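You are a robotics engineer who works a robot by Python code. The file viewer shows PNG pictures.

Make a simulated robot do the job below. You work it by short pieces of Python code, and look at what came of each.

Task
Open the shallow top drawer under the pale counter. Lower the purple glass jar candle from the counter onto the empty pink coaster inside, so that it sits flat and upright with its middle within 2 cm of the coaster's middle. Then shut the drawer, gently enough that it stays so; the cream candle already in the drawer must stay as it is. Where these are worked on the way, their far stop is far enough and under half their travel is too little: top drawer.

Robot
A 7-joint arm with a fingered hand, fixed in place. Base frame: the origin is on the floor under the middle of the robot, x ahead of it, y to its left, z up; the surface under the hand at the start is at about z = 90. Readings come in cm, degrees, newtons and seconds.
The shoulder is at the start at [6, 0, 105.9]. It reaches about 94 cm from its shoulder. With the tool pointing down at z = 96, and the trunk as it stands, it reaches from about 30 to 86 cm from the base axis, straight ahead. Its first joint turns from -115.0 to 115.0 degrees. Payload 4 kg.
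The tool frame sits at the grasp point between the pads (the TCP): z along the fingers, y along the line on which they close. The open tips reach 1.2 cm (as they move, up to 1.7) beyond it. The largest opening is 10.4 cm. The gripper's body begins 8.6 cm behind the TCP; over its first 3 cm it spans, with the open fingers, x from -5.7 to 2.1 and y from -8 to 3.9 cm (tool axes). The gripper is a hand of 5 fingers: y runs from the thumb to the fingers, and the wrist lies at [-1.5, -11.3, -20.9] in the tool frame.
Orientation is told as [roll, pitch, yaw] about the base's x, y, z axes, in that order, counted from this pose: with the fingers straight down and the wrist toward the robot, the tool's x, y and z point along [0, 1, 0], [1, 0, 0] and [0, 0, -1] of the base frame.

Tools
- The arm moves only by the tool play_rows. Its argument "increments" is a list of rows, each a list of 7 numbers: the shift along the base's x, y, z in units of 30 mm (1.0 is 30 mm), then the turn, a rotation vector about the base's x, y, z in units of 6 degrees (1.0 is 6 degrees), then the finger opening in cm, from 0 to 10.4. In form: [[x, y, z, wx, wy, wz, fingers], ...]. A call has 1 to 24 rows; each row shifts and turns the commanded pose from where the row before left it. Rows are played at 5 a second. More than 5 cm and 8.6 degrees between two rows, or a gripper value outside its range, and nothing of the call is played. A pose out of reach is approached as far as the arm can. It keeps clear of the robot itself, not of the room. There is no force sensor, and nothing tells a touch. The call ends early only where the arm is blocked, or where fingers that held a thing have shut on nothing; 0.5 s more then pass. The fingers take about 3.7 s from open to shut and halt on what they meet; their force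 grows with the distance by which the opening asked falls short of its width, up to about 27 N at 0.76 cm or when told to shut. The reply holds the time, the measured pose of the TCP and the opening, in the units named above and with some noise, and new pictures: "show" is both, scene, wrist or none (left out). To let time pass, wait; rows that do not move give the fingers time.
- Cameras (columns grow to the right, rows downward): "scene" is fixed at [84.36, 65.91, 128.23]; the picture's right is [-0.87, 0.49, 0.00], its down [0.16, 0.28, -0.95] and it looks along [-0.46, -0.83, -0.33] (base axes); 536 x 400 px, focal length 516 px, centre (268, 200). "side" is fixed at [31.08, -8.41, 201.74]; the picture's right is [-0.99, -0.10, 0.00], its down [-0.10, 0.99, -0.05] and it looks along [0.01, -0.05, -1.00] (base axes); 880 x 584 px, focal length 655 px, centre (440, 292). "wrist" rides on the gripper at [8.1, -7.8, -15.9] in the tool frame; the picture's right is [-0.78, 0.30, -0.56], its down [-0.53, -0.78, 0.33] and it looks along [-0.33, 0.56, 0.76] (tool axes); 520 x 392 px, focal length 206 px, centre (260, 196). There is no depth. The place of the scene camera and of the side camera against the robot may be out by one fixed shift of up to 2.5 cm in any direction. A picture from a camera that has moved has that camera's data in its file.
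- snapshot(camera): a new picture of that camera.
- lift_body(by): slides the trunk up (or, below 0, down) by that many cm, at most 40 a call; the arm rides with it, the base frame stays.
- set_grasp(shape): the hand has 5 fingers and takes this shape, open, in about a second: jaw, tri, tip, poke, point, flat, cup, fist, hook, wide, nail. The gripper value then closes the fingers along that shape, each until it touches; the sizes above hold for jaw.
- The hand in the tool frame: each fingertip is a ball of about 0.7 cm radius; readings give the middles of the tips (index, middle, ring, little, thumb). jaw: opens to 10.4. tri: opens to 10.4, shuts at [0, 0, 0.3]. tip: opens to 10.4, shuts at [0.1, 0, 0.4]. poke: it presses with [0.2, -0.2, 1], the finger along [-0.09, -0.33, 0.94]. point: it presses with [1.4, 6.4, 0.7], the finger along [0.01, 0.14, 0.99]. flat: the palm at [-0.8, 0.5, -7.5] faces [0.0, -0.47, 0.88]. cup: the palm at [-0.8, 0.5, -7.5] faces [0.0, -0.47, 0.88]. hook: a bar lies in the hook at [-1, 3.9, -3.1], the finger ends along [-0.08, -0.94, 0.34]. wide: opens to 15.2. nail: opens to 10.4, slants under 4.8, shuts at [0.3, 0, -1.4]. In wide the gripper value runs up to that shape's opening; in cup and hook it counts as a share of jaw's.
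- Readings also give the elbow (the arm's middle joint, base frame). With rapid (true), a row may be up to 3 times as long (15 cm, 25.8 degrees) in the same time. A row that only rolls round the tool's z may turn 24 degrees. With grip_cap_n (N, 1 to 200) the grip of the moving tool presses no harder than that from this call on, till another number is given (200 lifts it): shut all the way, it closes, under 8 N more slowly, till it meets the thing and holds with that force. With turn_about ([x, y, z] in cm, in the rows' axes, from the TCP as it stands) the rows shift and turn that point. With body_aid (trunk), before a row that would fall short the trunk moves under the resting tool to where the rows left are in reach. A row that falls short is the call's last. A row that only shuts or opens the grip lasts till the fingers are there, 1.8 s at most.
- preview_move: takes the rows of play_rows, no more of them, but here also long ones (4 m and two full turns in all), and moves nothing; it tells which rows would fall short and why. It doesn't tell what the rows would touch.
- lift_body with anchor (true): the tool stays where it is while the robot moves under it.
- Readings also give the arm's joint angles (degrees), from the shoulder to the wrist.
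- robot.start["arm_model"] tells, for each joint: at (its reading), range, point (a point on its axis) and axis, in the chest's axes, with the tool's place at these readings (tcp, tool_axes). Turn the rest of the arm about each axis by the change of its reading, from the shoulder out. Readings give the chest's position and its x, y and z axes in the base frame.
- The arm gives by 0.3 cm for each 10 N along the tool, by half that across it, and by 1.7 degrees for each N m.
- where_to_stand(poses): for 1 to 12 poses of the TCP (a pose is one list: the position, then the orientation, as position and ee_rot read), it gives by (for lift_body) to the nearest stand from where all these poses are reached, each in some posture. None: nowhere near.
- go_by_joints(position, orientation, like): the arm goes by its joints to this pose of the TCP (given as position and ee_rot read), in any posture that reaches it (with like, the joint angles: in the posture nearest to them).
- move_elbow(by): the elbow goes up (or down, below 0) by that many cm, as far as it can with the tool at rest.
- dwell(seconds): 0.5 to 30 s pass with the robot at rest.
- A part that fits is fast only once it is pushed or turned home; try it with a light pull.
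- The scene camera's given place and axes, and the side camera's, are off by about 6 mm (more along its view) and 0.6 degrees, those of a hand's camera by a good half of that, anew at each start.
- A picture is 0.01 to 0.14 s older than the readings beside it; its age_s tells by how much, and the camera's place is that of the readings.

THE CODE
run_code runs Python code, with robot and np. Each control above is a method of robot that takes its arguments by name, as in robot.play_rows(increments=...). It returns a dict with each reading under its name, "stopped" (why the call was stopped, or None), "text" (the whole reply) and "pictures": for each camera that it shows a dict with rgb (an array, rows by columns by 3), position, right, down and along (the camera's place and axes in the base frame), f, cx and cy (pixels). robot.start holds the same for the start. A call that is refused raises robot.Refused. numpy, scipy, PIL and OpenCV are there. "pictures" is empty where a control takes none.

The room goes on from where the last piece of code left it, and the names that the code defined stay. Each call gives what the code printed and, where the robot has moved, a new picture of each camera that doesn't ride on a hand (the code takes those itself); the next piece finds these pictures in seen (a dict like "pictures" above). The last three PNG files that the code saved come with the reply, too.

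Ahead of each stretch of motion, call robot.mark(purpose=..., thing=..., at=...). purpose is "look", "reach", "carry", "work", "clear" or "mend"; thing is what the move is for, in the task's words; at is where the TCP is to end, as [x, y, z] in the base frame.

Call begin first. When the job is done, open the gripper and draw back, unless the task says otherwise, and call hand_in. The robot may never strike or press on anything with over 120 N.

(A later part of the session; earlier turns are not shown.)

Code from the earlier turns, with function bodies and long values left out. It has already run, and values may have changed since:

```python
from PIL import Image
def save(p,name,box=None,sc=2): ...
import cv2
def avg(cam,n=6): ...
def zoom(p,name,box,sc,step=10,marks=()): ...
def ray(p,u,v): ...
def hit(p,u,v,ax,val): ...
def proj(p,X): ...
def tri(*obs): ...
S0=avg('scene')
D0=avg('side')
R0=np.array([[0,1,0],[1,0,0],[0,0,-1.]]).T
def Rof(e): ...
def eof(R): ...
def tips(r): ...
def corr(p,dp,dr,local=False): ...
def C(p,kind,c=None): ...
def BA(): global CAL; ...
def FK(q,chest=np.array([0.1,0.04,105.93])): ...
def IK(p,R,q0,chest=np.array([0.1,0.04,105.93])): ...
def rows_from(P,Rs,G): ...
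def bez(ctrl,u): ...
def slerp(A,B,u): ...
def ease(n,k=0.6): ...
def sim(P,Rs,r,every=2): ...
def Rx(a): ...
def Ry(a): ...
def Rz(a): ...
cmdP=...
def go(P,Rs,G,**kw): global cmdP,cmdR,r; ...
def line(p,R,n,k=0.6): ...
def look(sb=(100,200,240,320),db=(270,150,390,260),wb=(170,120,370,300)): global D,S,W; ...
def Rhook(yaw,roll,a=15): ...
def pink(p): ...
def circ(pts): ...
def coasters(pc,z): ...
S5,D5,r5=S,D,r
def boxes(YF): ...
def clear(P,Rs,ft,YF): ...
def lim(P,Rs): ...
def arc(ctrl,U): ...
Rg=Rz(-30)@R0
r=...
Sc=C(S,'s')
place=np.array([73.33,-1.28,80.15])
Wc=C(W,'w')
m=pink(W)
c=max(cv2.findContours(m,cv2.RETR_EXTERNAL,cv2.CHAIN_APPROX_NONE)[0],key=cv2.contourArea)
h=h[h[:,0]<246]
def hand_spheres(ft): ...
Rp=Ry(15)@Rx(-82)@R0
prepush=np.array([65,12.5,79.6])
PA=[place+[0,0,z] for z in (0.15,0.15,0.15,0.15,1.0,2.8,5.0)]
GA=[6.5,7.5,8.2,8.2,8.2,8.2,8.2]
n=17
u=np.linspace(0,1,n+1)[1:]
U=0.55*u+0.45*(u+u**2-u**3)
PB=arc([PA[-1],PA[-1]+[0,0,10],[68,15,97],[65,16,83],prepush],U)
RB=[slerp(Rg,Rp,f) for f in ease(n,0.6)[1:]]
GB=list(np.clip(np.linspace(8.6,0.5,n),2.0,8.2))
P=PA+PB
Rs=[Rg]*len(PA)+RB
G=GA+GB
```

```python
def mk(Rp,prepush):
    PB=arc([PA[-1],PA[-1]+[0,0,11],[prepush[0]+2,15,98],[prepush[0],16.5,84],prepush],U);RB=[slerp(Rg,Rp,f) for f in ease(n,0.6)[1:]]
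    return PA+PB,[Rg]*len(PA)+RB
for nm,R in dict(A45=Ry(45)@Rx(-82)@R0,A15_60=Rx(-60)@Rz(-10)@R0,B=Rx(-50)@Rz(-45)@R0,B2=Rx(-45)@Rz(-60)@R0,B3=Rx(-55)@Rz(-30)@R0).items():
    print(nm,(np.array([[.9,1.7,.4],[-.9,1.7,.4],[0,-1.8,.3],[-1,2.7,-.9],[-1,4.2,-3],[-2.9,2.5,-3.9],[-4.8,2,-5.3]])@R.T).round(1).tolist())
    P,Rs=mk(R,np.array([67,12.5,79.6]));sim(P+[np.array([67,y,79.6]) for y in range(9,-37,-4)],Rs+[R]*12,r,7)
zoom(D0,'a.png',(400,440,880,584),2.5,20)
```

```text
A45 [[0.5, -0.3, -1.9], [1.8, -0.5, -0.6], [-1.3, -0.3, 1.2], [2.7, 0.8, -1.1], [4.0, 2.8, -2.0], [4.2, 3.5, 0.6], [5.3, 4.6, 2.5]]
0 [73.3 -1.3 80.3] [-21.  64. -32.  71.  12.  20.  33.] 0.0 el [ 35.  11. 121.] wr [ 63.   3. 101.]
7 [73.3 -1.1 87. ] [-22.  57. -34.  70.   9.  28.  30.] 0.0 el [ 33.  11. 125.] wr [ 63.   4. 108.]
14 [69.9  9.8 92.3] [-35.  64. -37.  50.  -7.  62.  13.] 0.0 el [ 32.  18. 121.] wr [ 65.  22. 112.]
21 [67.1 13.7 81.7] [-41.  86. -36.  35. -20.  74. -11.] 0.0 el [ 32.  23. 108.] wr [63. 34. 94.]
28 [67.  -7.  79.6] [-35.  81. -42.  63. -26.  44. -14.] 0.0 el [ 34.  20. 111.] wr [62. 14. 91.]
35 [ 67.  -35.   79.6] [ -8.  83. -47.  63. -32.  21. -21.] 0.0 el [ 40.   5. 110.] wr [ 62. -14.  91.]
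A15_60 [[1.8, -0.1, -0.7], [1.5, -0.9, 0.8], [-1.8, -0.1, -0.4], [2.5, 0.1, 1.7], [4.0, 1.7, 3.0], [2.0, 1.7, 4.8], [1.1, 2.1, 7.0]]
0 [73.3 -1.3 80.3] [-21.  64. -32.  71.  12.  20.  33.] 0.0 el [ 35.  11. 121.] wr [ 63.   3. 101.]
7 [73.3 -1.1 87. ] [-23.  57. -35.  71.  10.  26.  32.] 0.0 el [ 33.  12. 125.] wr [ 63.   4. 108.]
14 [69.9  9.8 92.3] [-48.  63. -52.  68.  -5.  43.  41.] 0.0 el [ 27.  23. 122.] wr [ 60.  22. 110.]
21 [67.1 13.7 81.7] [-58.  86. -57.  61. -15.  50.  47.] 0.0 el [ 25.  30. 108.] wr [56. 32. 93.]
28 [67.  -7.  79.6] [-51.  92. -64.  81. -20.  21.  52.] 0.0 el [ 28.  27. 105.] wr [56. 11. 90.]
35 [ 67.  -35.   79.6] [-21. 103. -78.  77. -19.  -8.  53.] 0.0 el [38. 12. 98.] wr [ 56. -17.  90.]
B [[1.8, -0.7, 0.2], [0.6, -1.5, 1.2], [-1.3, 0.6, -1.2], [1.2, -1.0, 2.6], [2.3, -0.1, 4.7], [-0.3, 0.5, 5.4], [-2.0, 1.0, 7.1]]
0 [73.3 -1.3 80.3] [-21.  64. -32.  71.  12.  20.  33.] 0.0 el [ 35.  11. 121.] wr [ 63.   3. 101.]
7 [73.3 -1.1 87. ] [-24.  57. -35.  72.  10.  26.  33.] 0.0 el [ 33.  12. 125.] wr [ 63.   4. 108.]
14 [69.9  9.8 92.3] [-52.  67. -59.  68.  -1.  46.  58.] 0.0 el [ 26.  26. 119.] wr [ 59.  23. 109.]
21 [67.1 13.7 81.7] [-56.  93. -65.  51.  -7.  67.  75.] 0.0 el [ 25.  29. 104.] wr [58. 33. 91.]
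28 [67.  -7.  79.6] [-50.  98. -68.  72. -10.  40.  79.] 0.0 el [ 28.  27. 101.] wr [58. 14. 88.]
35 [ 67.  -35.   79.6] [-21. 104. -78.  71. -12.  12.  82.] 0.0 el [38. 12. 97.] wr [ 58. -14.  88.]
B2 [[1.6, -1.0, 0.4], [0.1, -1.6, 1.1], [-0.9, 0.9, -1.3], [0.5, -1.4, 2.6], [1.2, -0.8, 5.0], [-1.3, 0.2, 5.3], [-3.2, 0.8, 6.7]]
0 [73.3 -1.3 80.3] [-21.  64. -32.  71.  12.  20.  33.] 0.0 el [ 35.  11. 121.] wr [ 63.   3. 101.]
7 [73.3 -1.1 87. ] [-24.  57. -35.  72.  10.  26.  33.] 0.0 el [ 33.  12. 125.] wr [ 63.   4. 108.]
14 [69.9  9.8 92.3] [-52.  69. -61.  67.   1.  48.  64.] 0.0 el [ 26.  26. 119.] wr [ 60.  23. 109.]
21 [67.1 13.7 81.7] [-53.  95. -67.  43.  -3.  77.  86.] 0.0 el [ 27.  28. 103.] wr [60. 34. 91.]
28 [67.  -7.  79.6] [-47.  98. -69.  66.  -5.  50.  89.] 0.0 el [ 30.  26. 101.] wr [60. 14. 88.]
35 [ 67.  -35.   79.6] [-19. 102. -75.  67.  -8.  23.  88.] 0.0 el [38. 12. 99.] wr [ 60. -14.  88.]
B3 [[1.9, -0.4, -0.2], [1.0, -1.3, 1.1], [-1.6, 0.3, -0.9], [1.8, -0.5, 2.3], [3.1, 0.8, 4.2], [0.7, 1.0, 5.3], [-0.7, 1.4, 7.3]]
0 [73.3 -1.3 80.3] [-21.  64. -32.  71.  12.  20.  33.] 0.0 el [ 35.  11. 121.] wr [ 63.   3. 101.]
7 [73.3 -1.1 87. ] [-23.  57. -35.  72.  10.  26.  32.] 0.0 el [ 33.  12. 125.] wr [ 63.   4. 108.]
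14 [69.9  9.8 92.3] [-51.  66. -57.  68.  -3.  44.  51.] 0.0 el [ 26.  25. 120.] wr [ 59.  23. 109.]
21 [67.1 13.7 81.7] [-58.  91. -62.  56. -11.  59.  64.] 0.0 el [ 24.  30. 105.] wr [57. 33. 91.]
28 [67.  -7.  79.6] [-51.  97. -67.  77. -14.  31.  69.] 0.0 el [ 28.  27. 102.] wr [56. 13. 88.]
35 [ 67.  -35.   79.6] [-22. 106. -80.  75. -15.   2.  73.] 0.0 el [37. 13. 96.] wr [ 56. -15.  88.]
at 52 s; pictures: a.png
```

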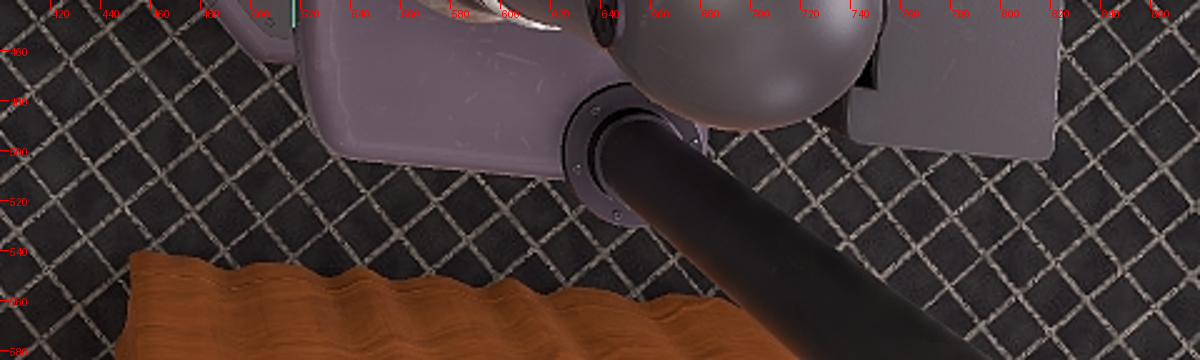

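```python
Rp=Ry(38)@Rx(-85)@R0;prepush=np.array([66,12.3,79.8])
P,Rs=mk(Rp,prepush)
lim([cmdP]+P,[Rg]+Rs);clear(P,Rs,[[.9,4,.4],[-.9,4,.4],[-2.5,-.6,-6],[-3.7,-.5,-7],[0,-4,.3]],8.7)
pv=robot.preview_move(increments=rows_from([cmdP]+P[3:]+[np.array([66,-35.3,79.8])],[Rg]+Rs[3:]+[Rp],[0]+G[3:]+[2]))['text'];print(pv)
if pv.startswith('every row'):
    robot.mark(purpose='clear',thing='purple glass jar candle',at=PA[-1].round(1).tolist())
    go([PA[0],PA[0]],[Rg]*2,[6.5,8.2])
    if r['opening']>7.5:
        go(P[4:7],Rs[4:7],G[4:7])
        robot.mark(purpose='reach',thing='top drawer',at=prepush.round(1).tolist())
        go(P[7:],Rs[7:],G[7:])
    look(sb=(0,200,330,400),db=(140,225,320,450),wb=(0,0,520,392))
    print(coasters(C(D,'d'),76.2))
```

```text
step [0.2 0.  0.  0.  0.8 1.8 2.2 1.9 2.  2.  2.1 2.1 2.1 2.1 2.1 2.1 2.  1.9
 1.8 1.7 1.6 1.5 1.3 1.1] [0.  0.  0.  0.  0.  0.  0.  3.1 4.2 5.2 6.  6.7 7.3 7.6 7.9 7.9 7.9 7.6
 7.3 6.7 6.  5.2 4.2 3.1]
[(1.9, 'wallL', 6), (1.9, 'wallL', 6), (1.9, 'wallL', 6), (1.9, 'wallL', 6), (2.2, 'wallL', 5), (2.5, 'wallL', 0), (2.9, 'wallL', 0), (4.0, 'front', 4), (4.0, 'front', 4), (4.3, 'front', 4), (4.8, 'front', 4), (4.8, 'front', 0), (4.5, 'front', 0), (4.1, 'front', 0), (3.3, 'front', 0), (2.8, 'front', 0), (2.7, 'front', 1), (2.9, 'front', 1), (3.5, 'front', 1), (3.8, 'front', 1), (3.7, 'front', 1), (2.8, 'pull', 4), (2.1, 'pull', 4), (1.7, 'pull', 4)]
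every row is in reach
fingertips at the last pose, as now bent (base frame): [[67.7, -35.6, 77.2], [69.1, -35.8, 78.4], [67.4, -29.0, 82.5], [68.1, -28.6, 83.5], [63.0, -35.6, 82.0]]
t: 53.5
position: [73.36, -1.32, 80.31]
ee_rot: [0.0, -0.1, -30.0]
opening: 8.3
shape: tri
fingertips: [[0.85, 4.85, 0.35], [-0.79, 4.8, 0.41], [-2.5, -0.73, -5.58], [-3.62, -0.8, -6.16], [-0.02, -4.85, 0.28]]
joint angles: [-21.2, 63.5, -32.0, 71.7, 12.0, 19.6, 32.9]
elbow: [35.48, 11.51, 121.58]
joints allow a turn about the tool's z of: [70.0, -110.0]
trunk travel left (down, up): [-63.9, 35.1]
chest position: [0.23, 0.07, 105.97]
chest axes: [[1.0, 0.0, -0.0021], [0.0, 1.0, -0.001], [0.0021, 0.001, 1.0]]
stopped None cmd [73.33 -1.28 80.3 ] err [ 0.03 -0.04  0.01] [-0.05 -0.09  0.  ]
[[77.99 -3.01 79.97]
 [77.12 -4.4  79.91]
 [71.47 -3.12 85.89]
 [70.85 -4.05 86.47]
 [69.15  1.09 80.02]]
t: 54.8
position: [73.27, -1.32, 85.17]
ee_rot: [0.0, -0.1, -30.0]
opening: 8.3
shape: tri
fingertips: [[0.85, 4.85, 0.35], [-0.79, 4.8, 0.41], [-2.52, -0.74, -5.49], [-3.62, -0.8, -6.16], [-0.02, -4.85, 0.28]]
joint angles: [-21.7, 58.2, -32.8, 72.4, 11.0, 23.8, 31.6]
elbow: [33.43, 10.94, 124.44]
joints allow a turn about the tool's z of: [70.0, -120.0]
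trunk travel left (down, up): [-63.9, 35.1]
chest position: [0.23, 0.07, 105.97]
chest axes: [[1.0, 0.0, -0.0021], [0.0, 1.0, -0.001], [0.0021, 0.001, 1.0]]
stopped None cmd [73.33 -1.28 85.15] err [-0.06 -0.04  0.02] [-0.05 -0.09  0.  ]
[[77.9  -3.01 84.83]
 [77.03 -4.4  84.77]
 [71.36 -3.13 90.66]
 [70.76 -4.05 91.33]
 [69.06  1.09 84.88]]
t: 58.7
position: [65.87, 12.29, 79.77]
ee_rot: [-85.1, 37.9, 0.0]
opening: 1.77
shape: tri
fingertips: [[0.83, 1.76, 0.38], [-0.87, 1.67, 0.4], [-2.52, -0.74, -5.49], [-3.62, -0.8, -6.16], [0.0, -1.77, 0.22]]
joint angles: [-47.4, 87.2, -40.8, 46.6, -24.9, 65.2, -5.2]
elbow: [29.75, 25.65, 107.43]
joints allow a turn about the tool's z of: [50.0, -40.0]
trunk travel left (down, up): [-63.9, 35.1]
chest position: [0.23, 0.22, 105.86]
chest axes: [[1.0, 0.0, -0.0019], [0.0, 1.0, -0.002], [0.0019, 0.002, 1.0]]
stopped None cmd [66.  12.3 79.8] err [-0.13 -0.01 -0.03] [-0.08 -0.1   0.06]
[[66.73 11.98 78.01]
 [67.7  11.82 79.4 ]
 [67.12 17.54 82.58]
 [67.78 18.12 83.52]
 [64.46 12.07 80.84]]
[array([73.12, -1.19,  5.09]), array([ 70.96, -16.76,   5.13])]
at 59 s; pictures: scene, side, a.png, b.png, c.png
```

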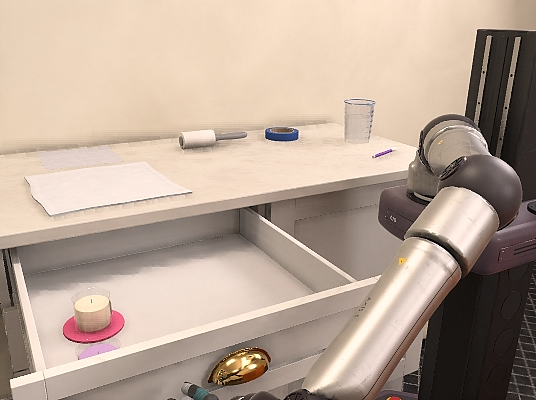

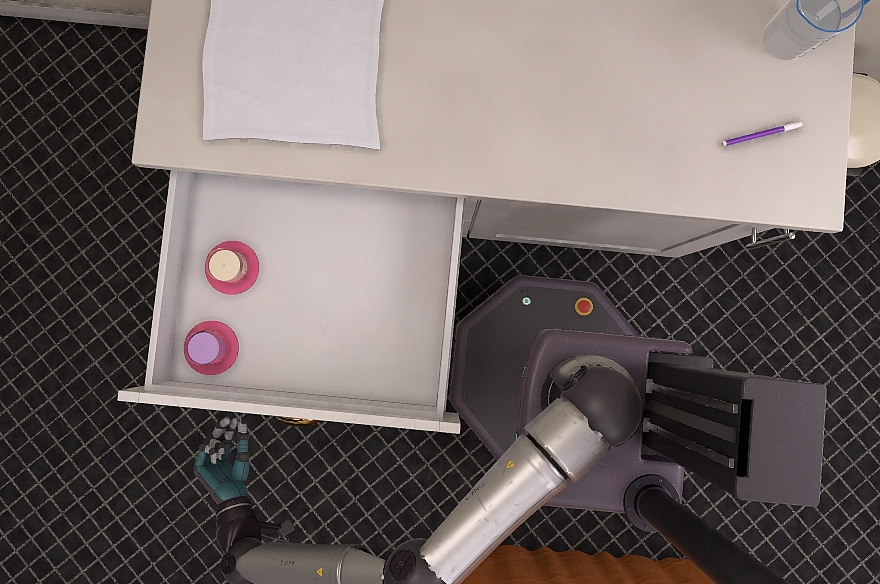

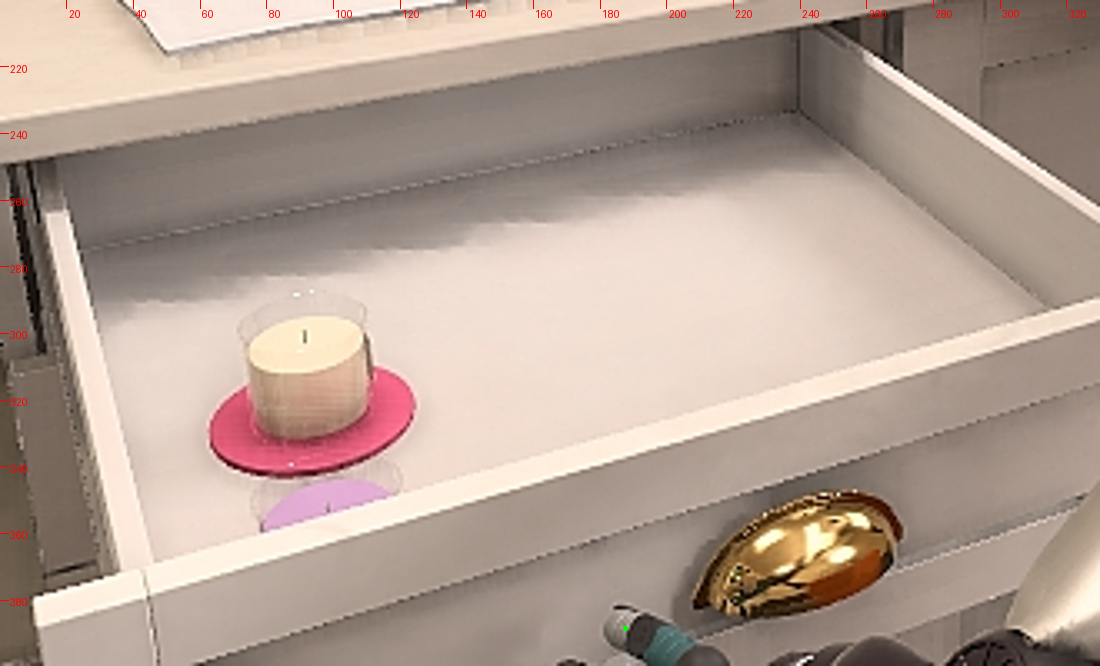

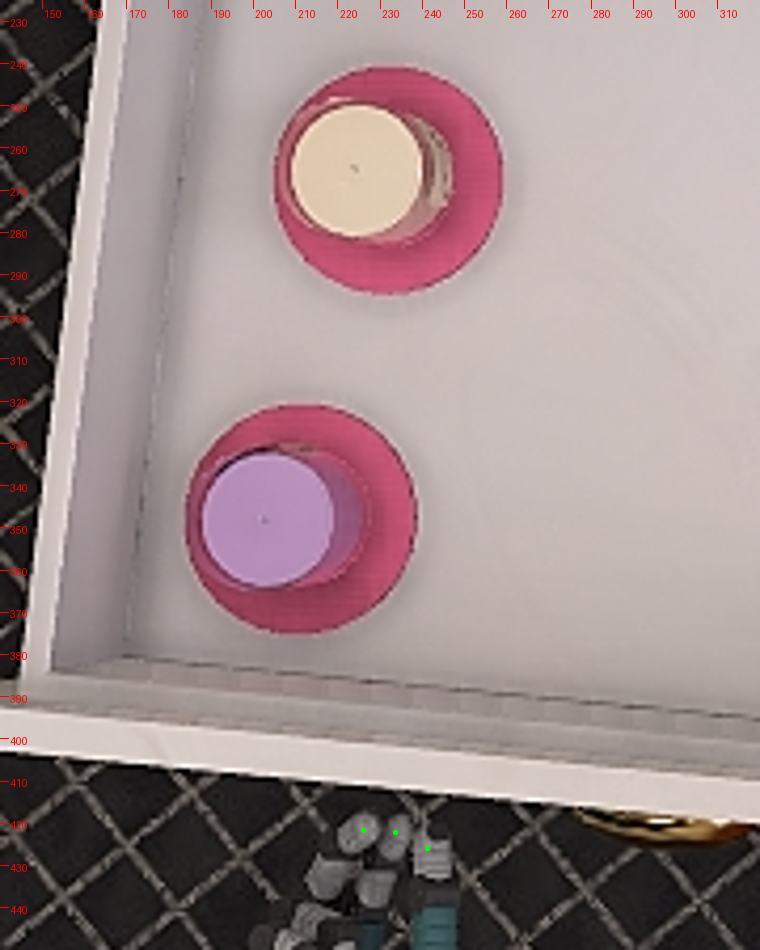

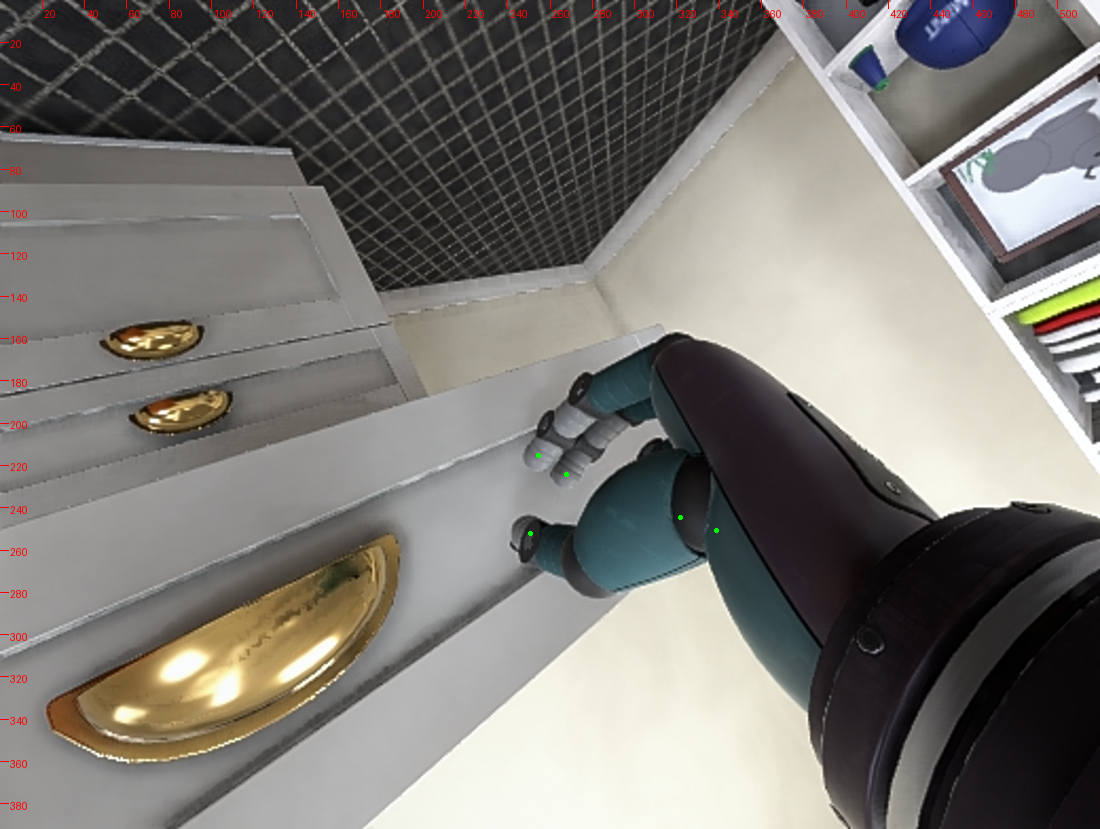

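```python
Sc=C(S,'s');Dc=C(D,'d');print('purple wick',tri((Sc,98.5,351.5),(Dc,202.5,348)),'cream',tri((Sc,91.4,299.5),(Dc,224,264.8)))
st=[.6,.8,.7,.5,.5,.7,1.0,1.4,1.8,2.1,2.3,2.4,2.4,2.4,2.4,2.3,2.1,1.8,1.4,1.0,.5]
P=[prepush-[0,d,0] for d in np.cumsum(st)]
robot.mark(purpose='work',thing='top drawer',at=[66,-34.7,79.8])
go(P,[Rp]*len(P),2.0)
look(sb=(0,200,330,400),db=(120,140,490,330),wb=(0,0,520,392))
print(coasters(C(D,'d'),76.2))
```

```text
purple wick (array([73.1 , -1.31, 81.14]), [0.08, 0.08]) cream (array([ 70.94, -16.83,  81.26]), [0.07, 0.07])
t: 63.4
position: [66.01, -18.65, 79.58]
ee_rot: [-85.1, 37.8, 0.3]
opening: 1.81
shape: tri
fingertips: [[0.83, 1.76, 0.38], [-0.87, 1.67, 0.4], [-2.52, -0.74, -5.49], [-3.62, -0.8, -6.16], [0.0, -1.77, 0.22]]
joint angles: [-32.6, 84.4, -52.1, 75.6, -33.9, 23.9, -0.2]
elbow: [35.19, 18.92, 109.22]
joints allow a turn about the tool's z of: [30.0, -80.0]
trunk travel left (down, up): [-63.9, 35.1]
chest position: [0.24, 0.17, 105.86]
chest axes: [[1.0, 0.0, -0.002], [0.0, 1.0, -0.0015], [0.002, 0.0015, 1.0]]
stopped None cmd [ 66.  -18.8  79.8] err [ 0.01  0.15 -0.22] [-0.08 -0.2   0.36]
[[ 66.88 -18.95  77.82]
 [ 67.84 -19.11  79.21]
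 [ 67.22 -13.39  82.39]
 [ 67.88 -12.81  83.34]
 [ 64.6  -18.88  80.65]]
[array([ 73.16, -29.91,   5.06])]
at 63 s; pictures: scene, side, a.png, b.png, c.png
```

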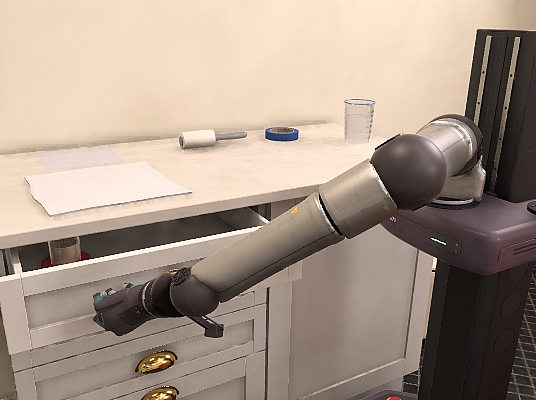

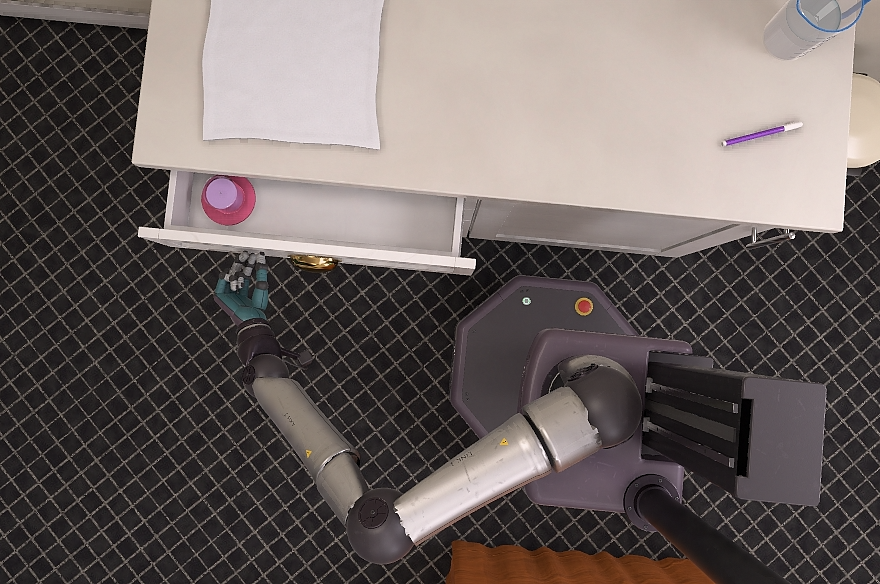

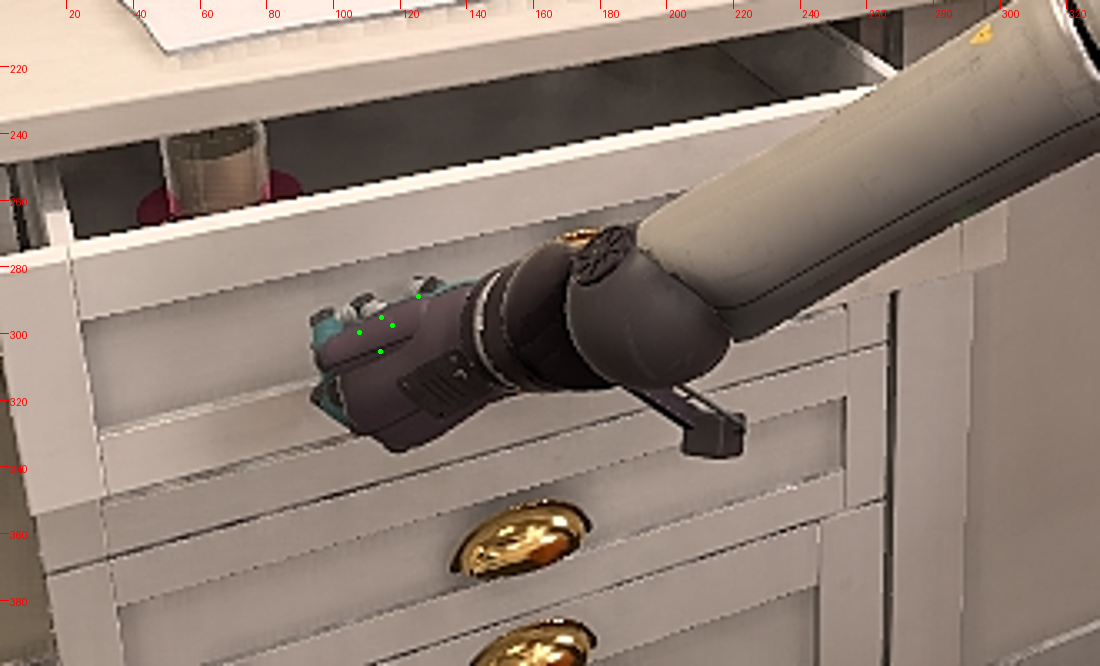

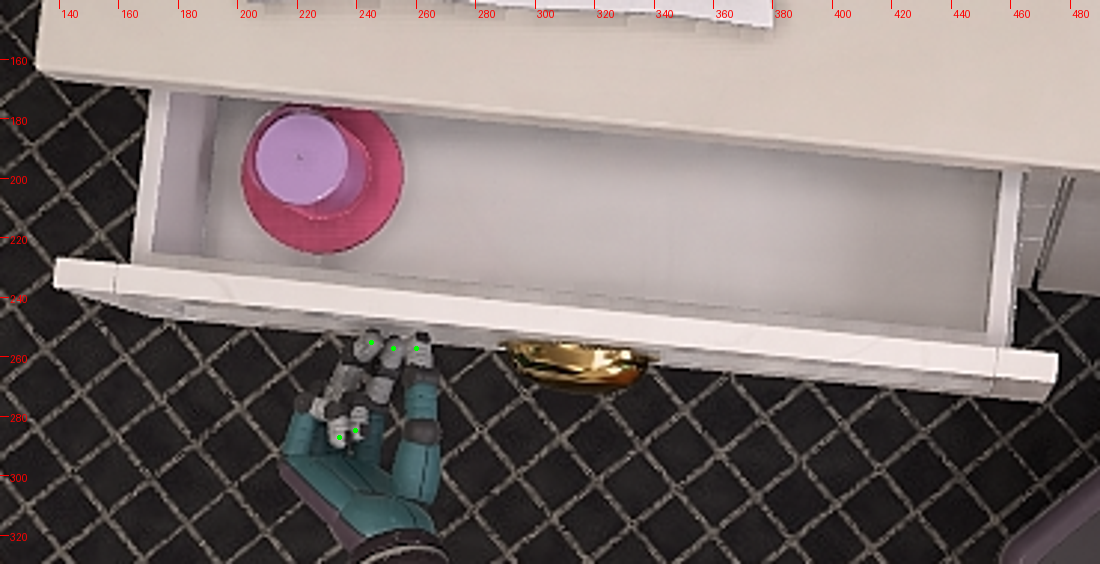

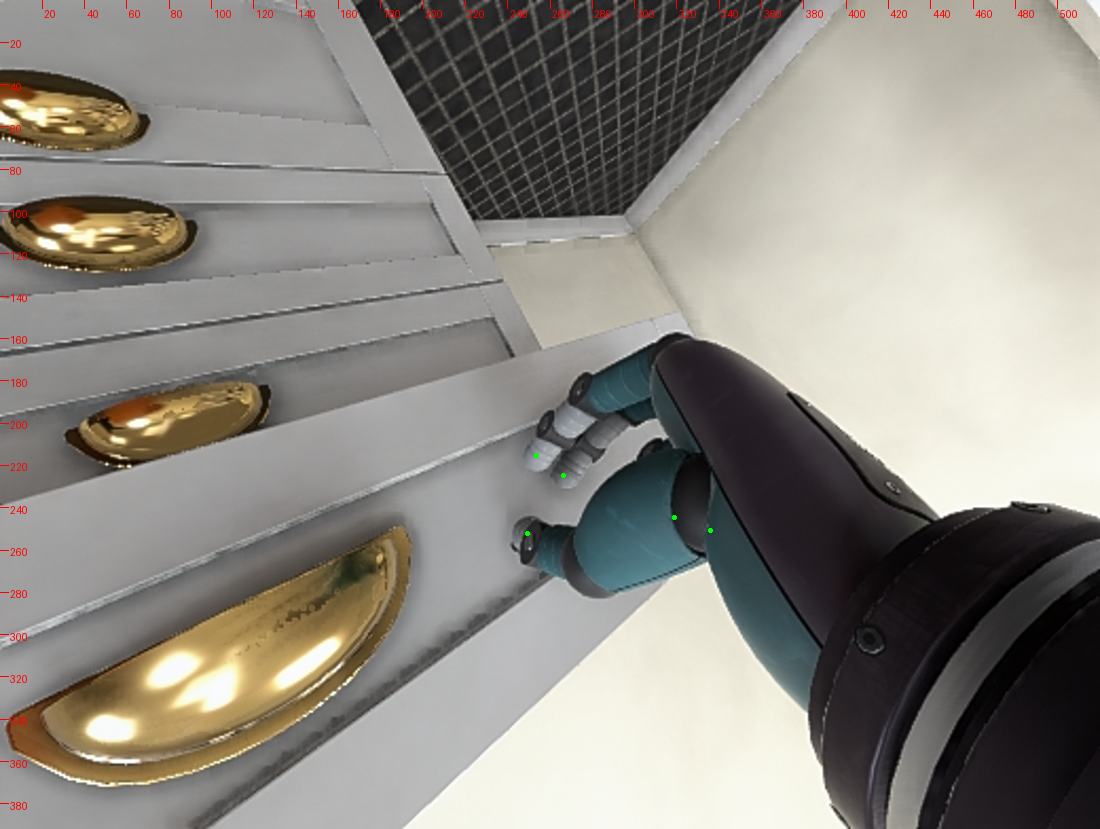

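```python
st=np.array([.4,.9,1.4,1.7,1.8,1.8,1.7,1.5,1.2,1.0,.75,.55,.45,.35,.25,.2]);st*=(34.78-18.8)/st.sum()
p0=cmdP.copy();P=[p0-[0,d,0] for d in np.cumsum(st)]
robot.mark(purpose='work',thing='top drawer',at=P[-1].round(1).tolist())
go(P,[Rp]*len(P),2.0)
look(sb=(0,200,330,400),db=(120,140,490,330),wb=(0,0,520,392))
```

```text
t: 66.9
position: [66.04, -34.33, 79.71]
ee_rot: [-85.0, 37.9, 0.4]
opening: 1.87
shape: tri
fingertips: [[0.83, 1.76, 0.38], [-0.84, 1.65, 0.33], [-2.52, -0.74, -5.49], [-3.62, -0.8, -6.16], [0.0, -1.77, 0.22]]
joint angles: [-16.2, 88.7, -57.9, 71.0, -36.7, 10.1, -1.1]
elbow: [39.61, 9.8, 106.59]
joints allow a turn about the tool's z of: [20.0, -70.0]
trunk travel left (down, up): [-63.9, 35.1]
chest position: [0.21, 0.06, 105.86]
chest axes: [[1.0, 0.0006, -0.0023], [-0.0006, 1.0, -0.0009], [0.0023, 0.0009, 1.0]]
stopped None cmd [ 66.   -34.78  79.8 ] err [ 0.04  0.45 -0.09] [ 0.  -0.1  0.4]
[[ 66.9  -34.63  77.95]
 [ 67.84 -34.72  79.33]
 [ 67.26 -29.07  82.52]
 [ 67.91 -28.5   83.47]
 [ 64.63 -34.56  80.78]]
at 67 s; pictures: scene, side, a.png, b.png, c.png
```

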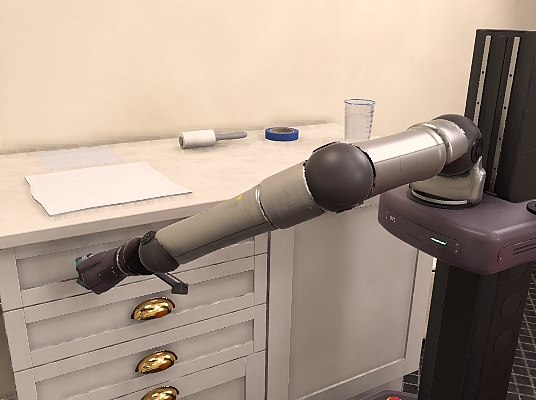

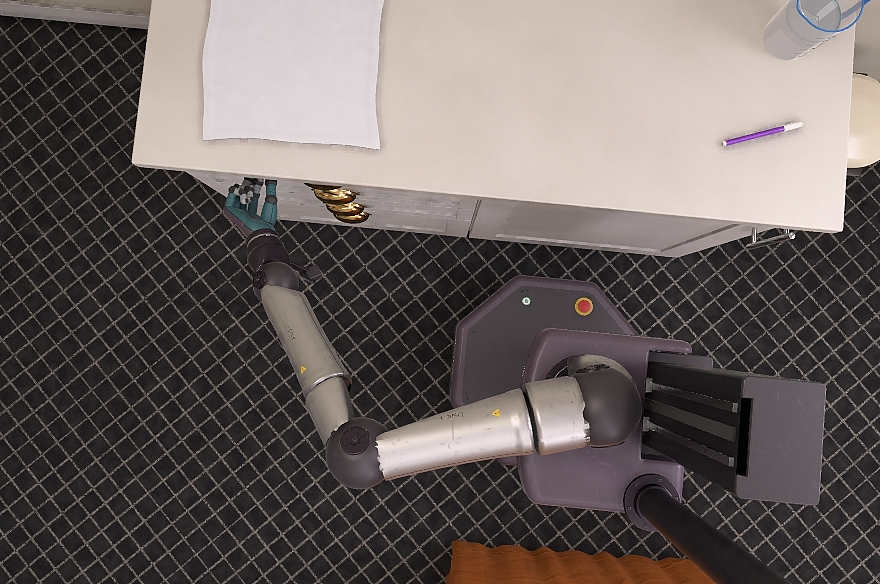

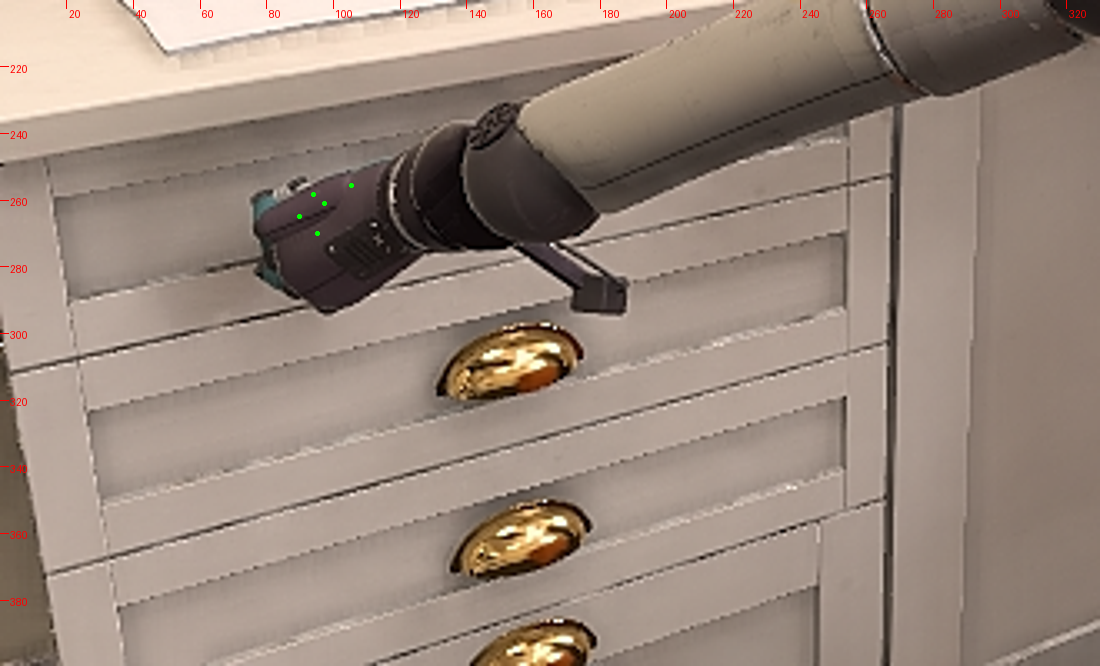

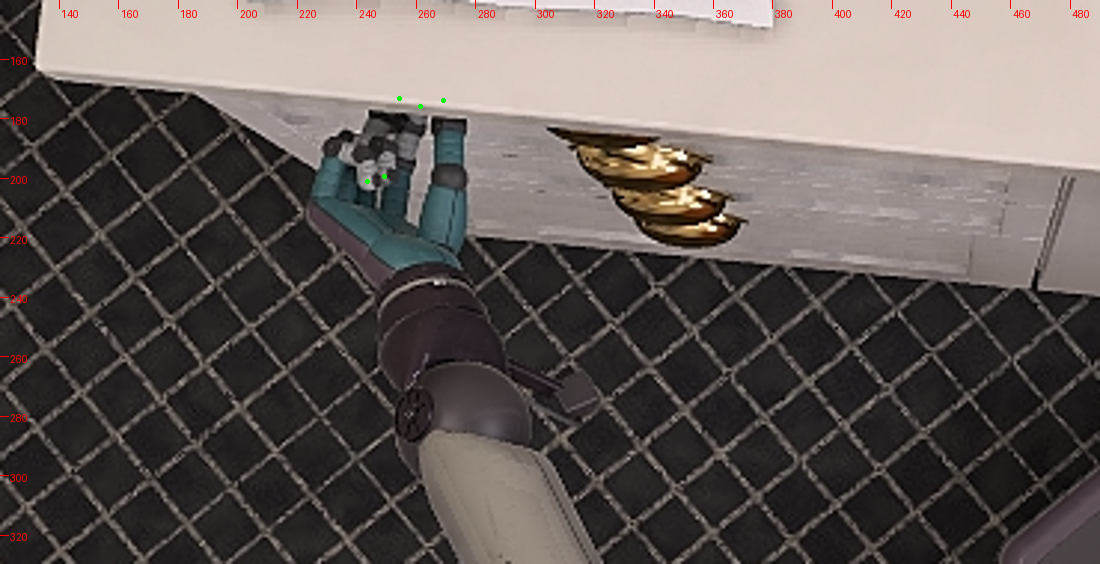

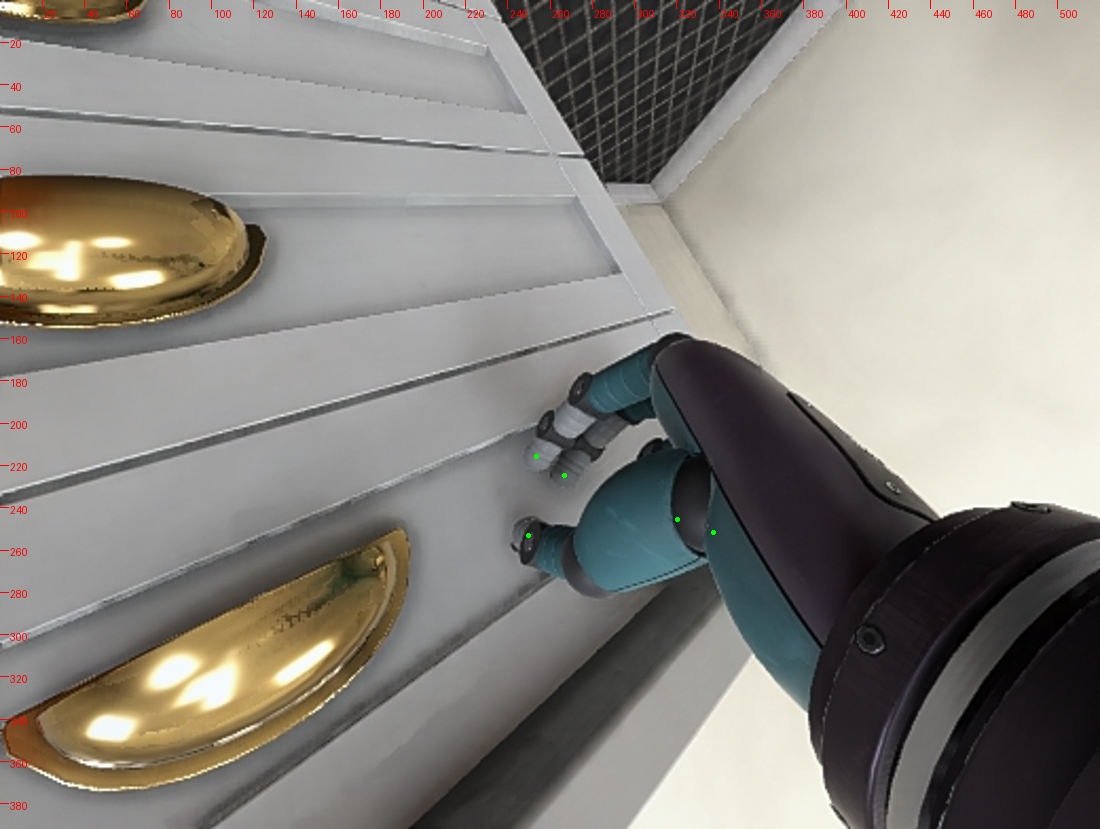

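```python
end=np.array([64,-16,90.])
P=arc([cmdP,cmdP+[0,12,0],end],ease(14,0.9)[1:])
robot.mark(purpose='clear',thing='top drawer',at=end.tolist())
go(P,[Rp]*14,[2,2]+list(np.linspace(2.7,10.4,12)))
S=avg('scene');D=avg('side')
def shift(A,B,box):
    a,b=[cv2.cvtColor(x['rgb'][box[1]:box[3],box[0]:box[2]],cv2.COLOR_RGB2GRAY).astype(np.float32) for x in (A,B)]
    return cv2.findTransformECC(a,b,np.eye(2,3,dtype=np.float32),cv2.MOTION_TRANSLATION)[1][:,2].round(2)
print('top pull shift px',shift(D0,D,(298,178,346,191)),'front corner',shift(S0,S,(5,255,60,300)))
def pair(A,B,box,sc,name):
    im=np.hstack([x['rgb'][box[1]:box[3],box[0]:box[2]] for x in (A,B)]);Image.fromarray(im).resize((im.shape[1]*sc,im.shape[0]*sc),Image.BICUBIC).save(name)
pair(D0,D,(295,170,375,230),8,'a.png');pair(S0,S,(0,195,290,330),3,'b.png')
```

```text
t: 70.3
position: [63.97, -15.96, 90.03]
ee_rot: [-85.1, 37.9, 0.2]
opening: 10.28
shape: tri
fingertips: [[0.87, 5.76, 0.28], [-0.9, 5.97, 0.41], [-2.52, -0.74, -5.49], [-3.62, -0.8, -6.16], [0.06, -5.92, 0.26]]
joint angles: [-38.5, 69.3, -53.2, 85.5, -35.5, 26.6, -7.7]
elbow: [31.59, 20.31, 118.35]
joints allow a turn about the tool's z of: [50.0, -100.0]
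trunk travel left (down, up): [-63.9, 35.1]
chest position: [0.17, 0.09, 105.86]
chest axes: [[1.0, 0.0, -0.0019], [0.0, 1.0, -0.0012], [0.0019, 0.0012, 1.0]]
stopped None cmd [ 64. -16.  90.] err [-0.03  0.04  0.03] [-0.08 -0.1   0.26]
[[ 67.97 -16.15  85.79]
 [ 69.21 -16.43  87.04]
 [ 65.2  -10.7   92.84]
 [ 65.86 -10.13  93.78]
 [ 59.25 -16.23  93.6 ]]
top pull shift px [-0.05  0.03] front corner [-0.32 -0.07]
at 70 s; pictures: scene, side, a.png, b.png
```

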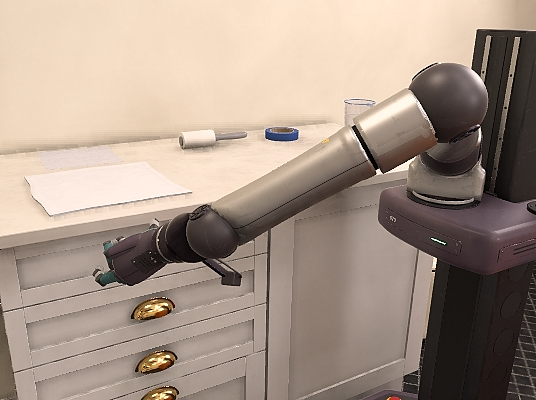

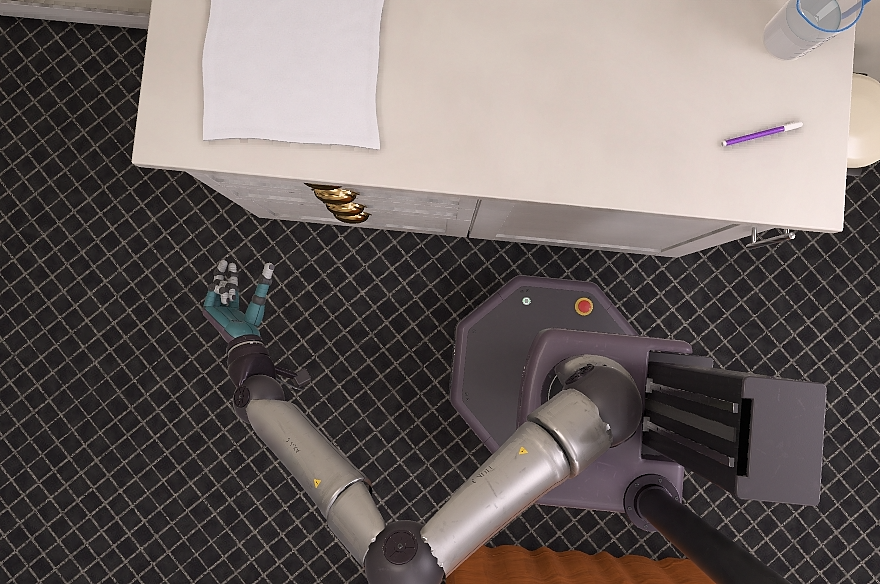

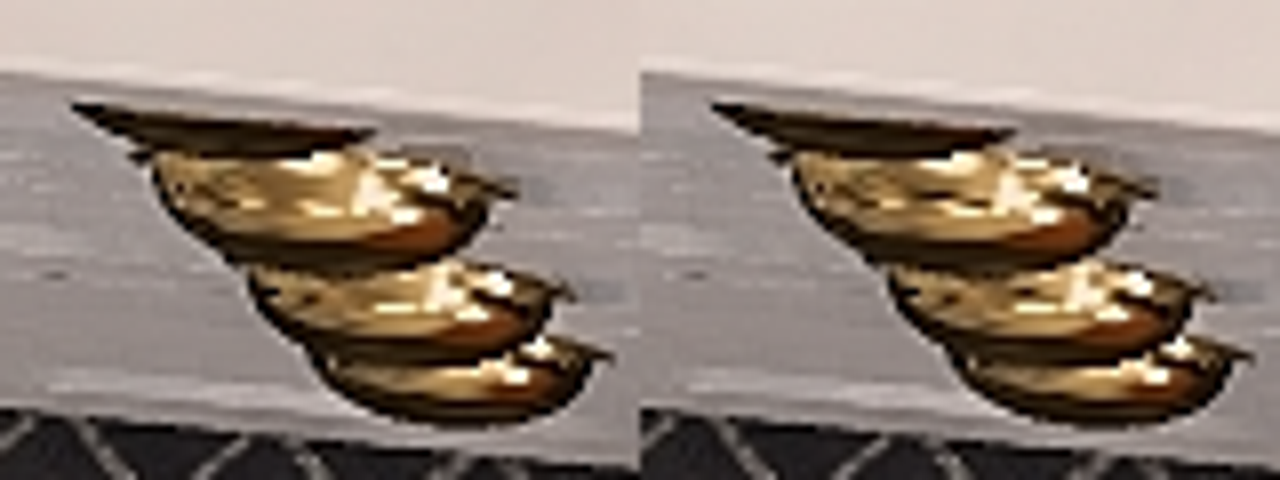

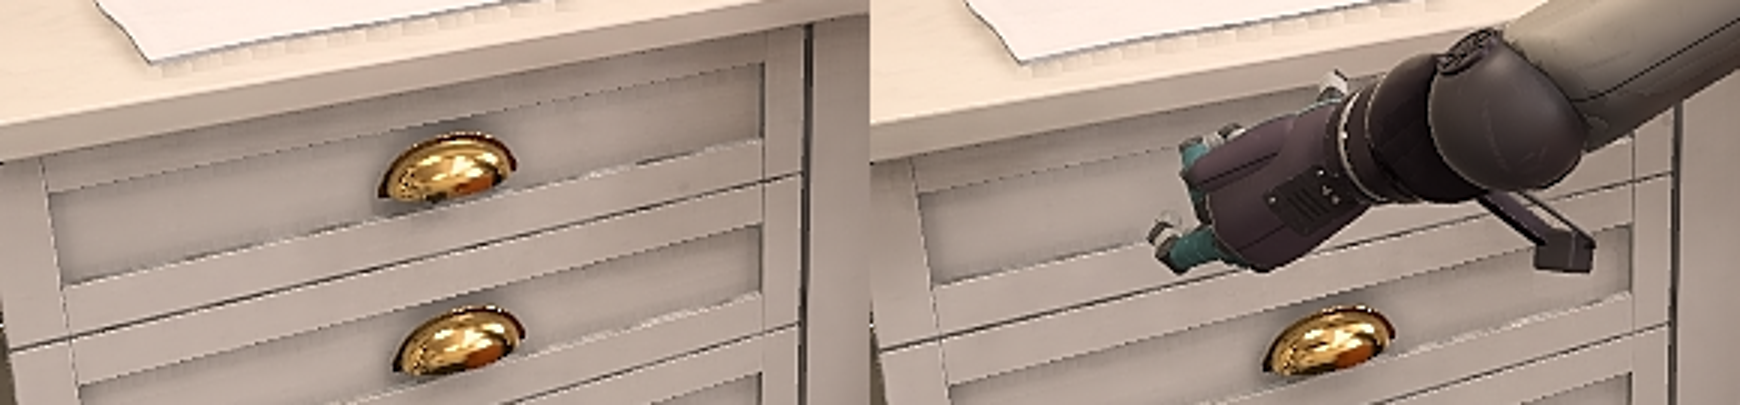

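Request:
hand_in()

```text
Handed in.
```

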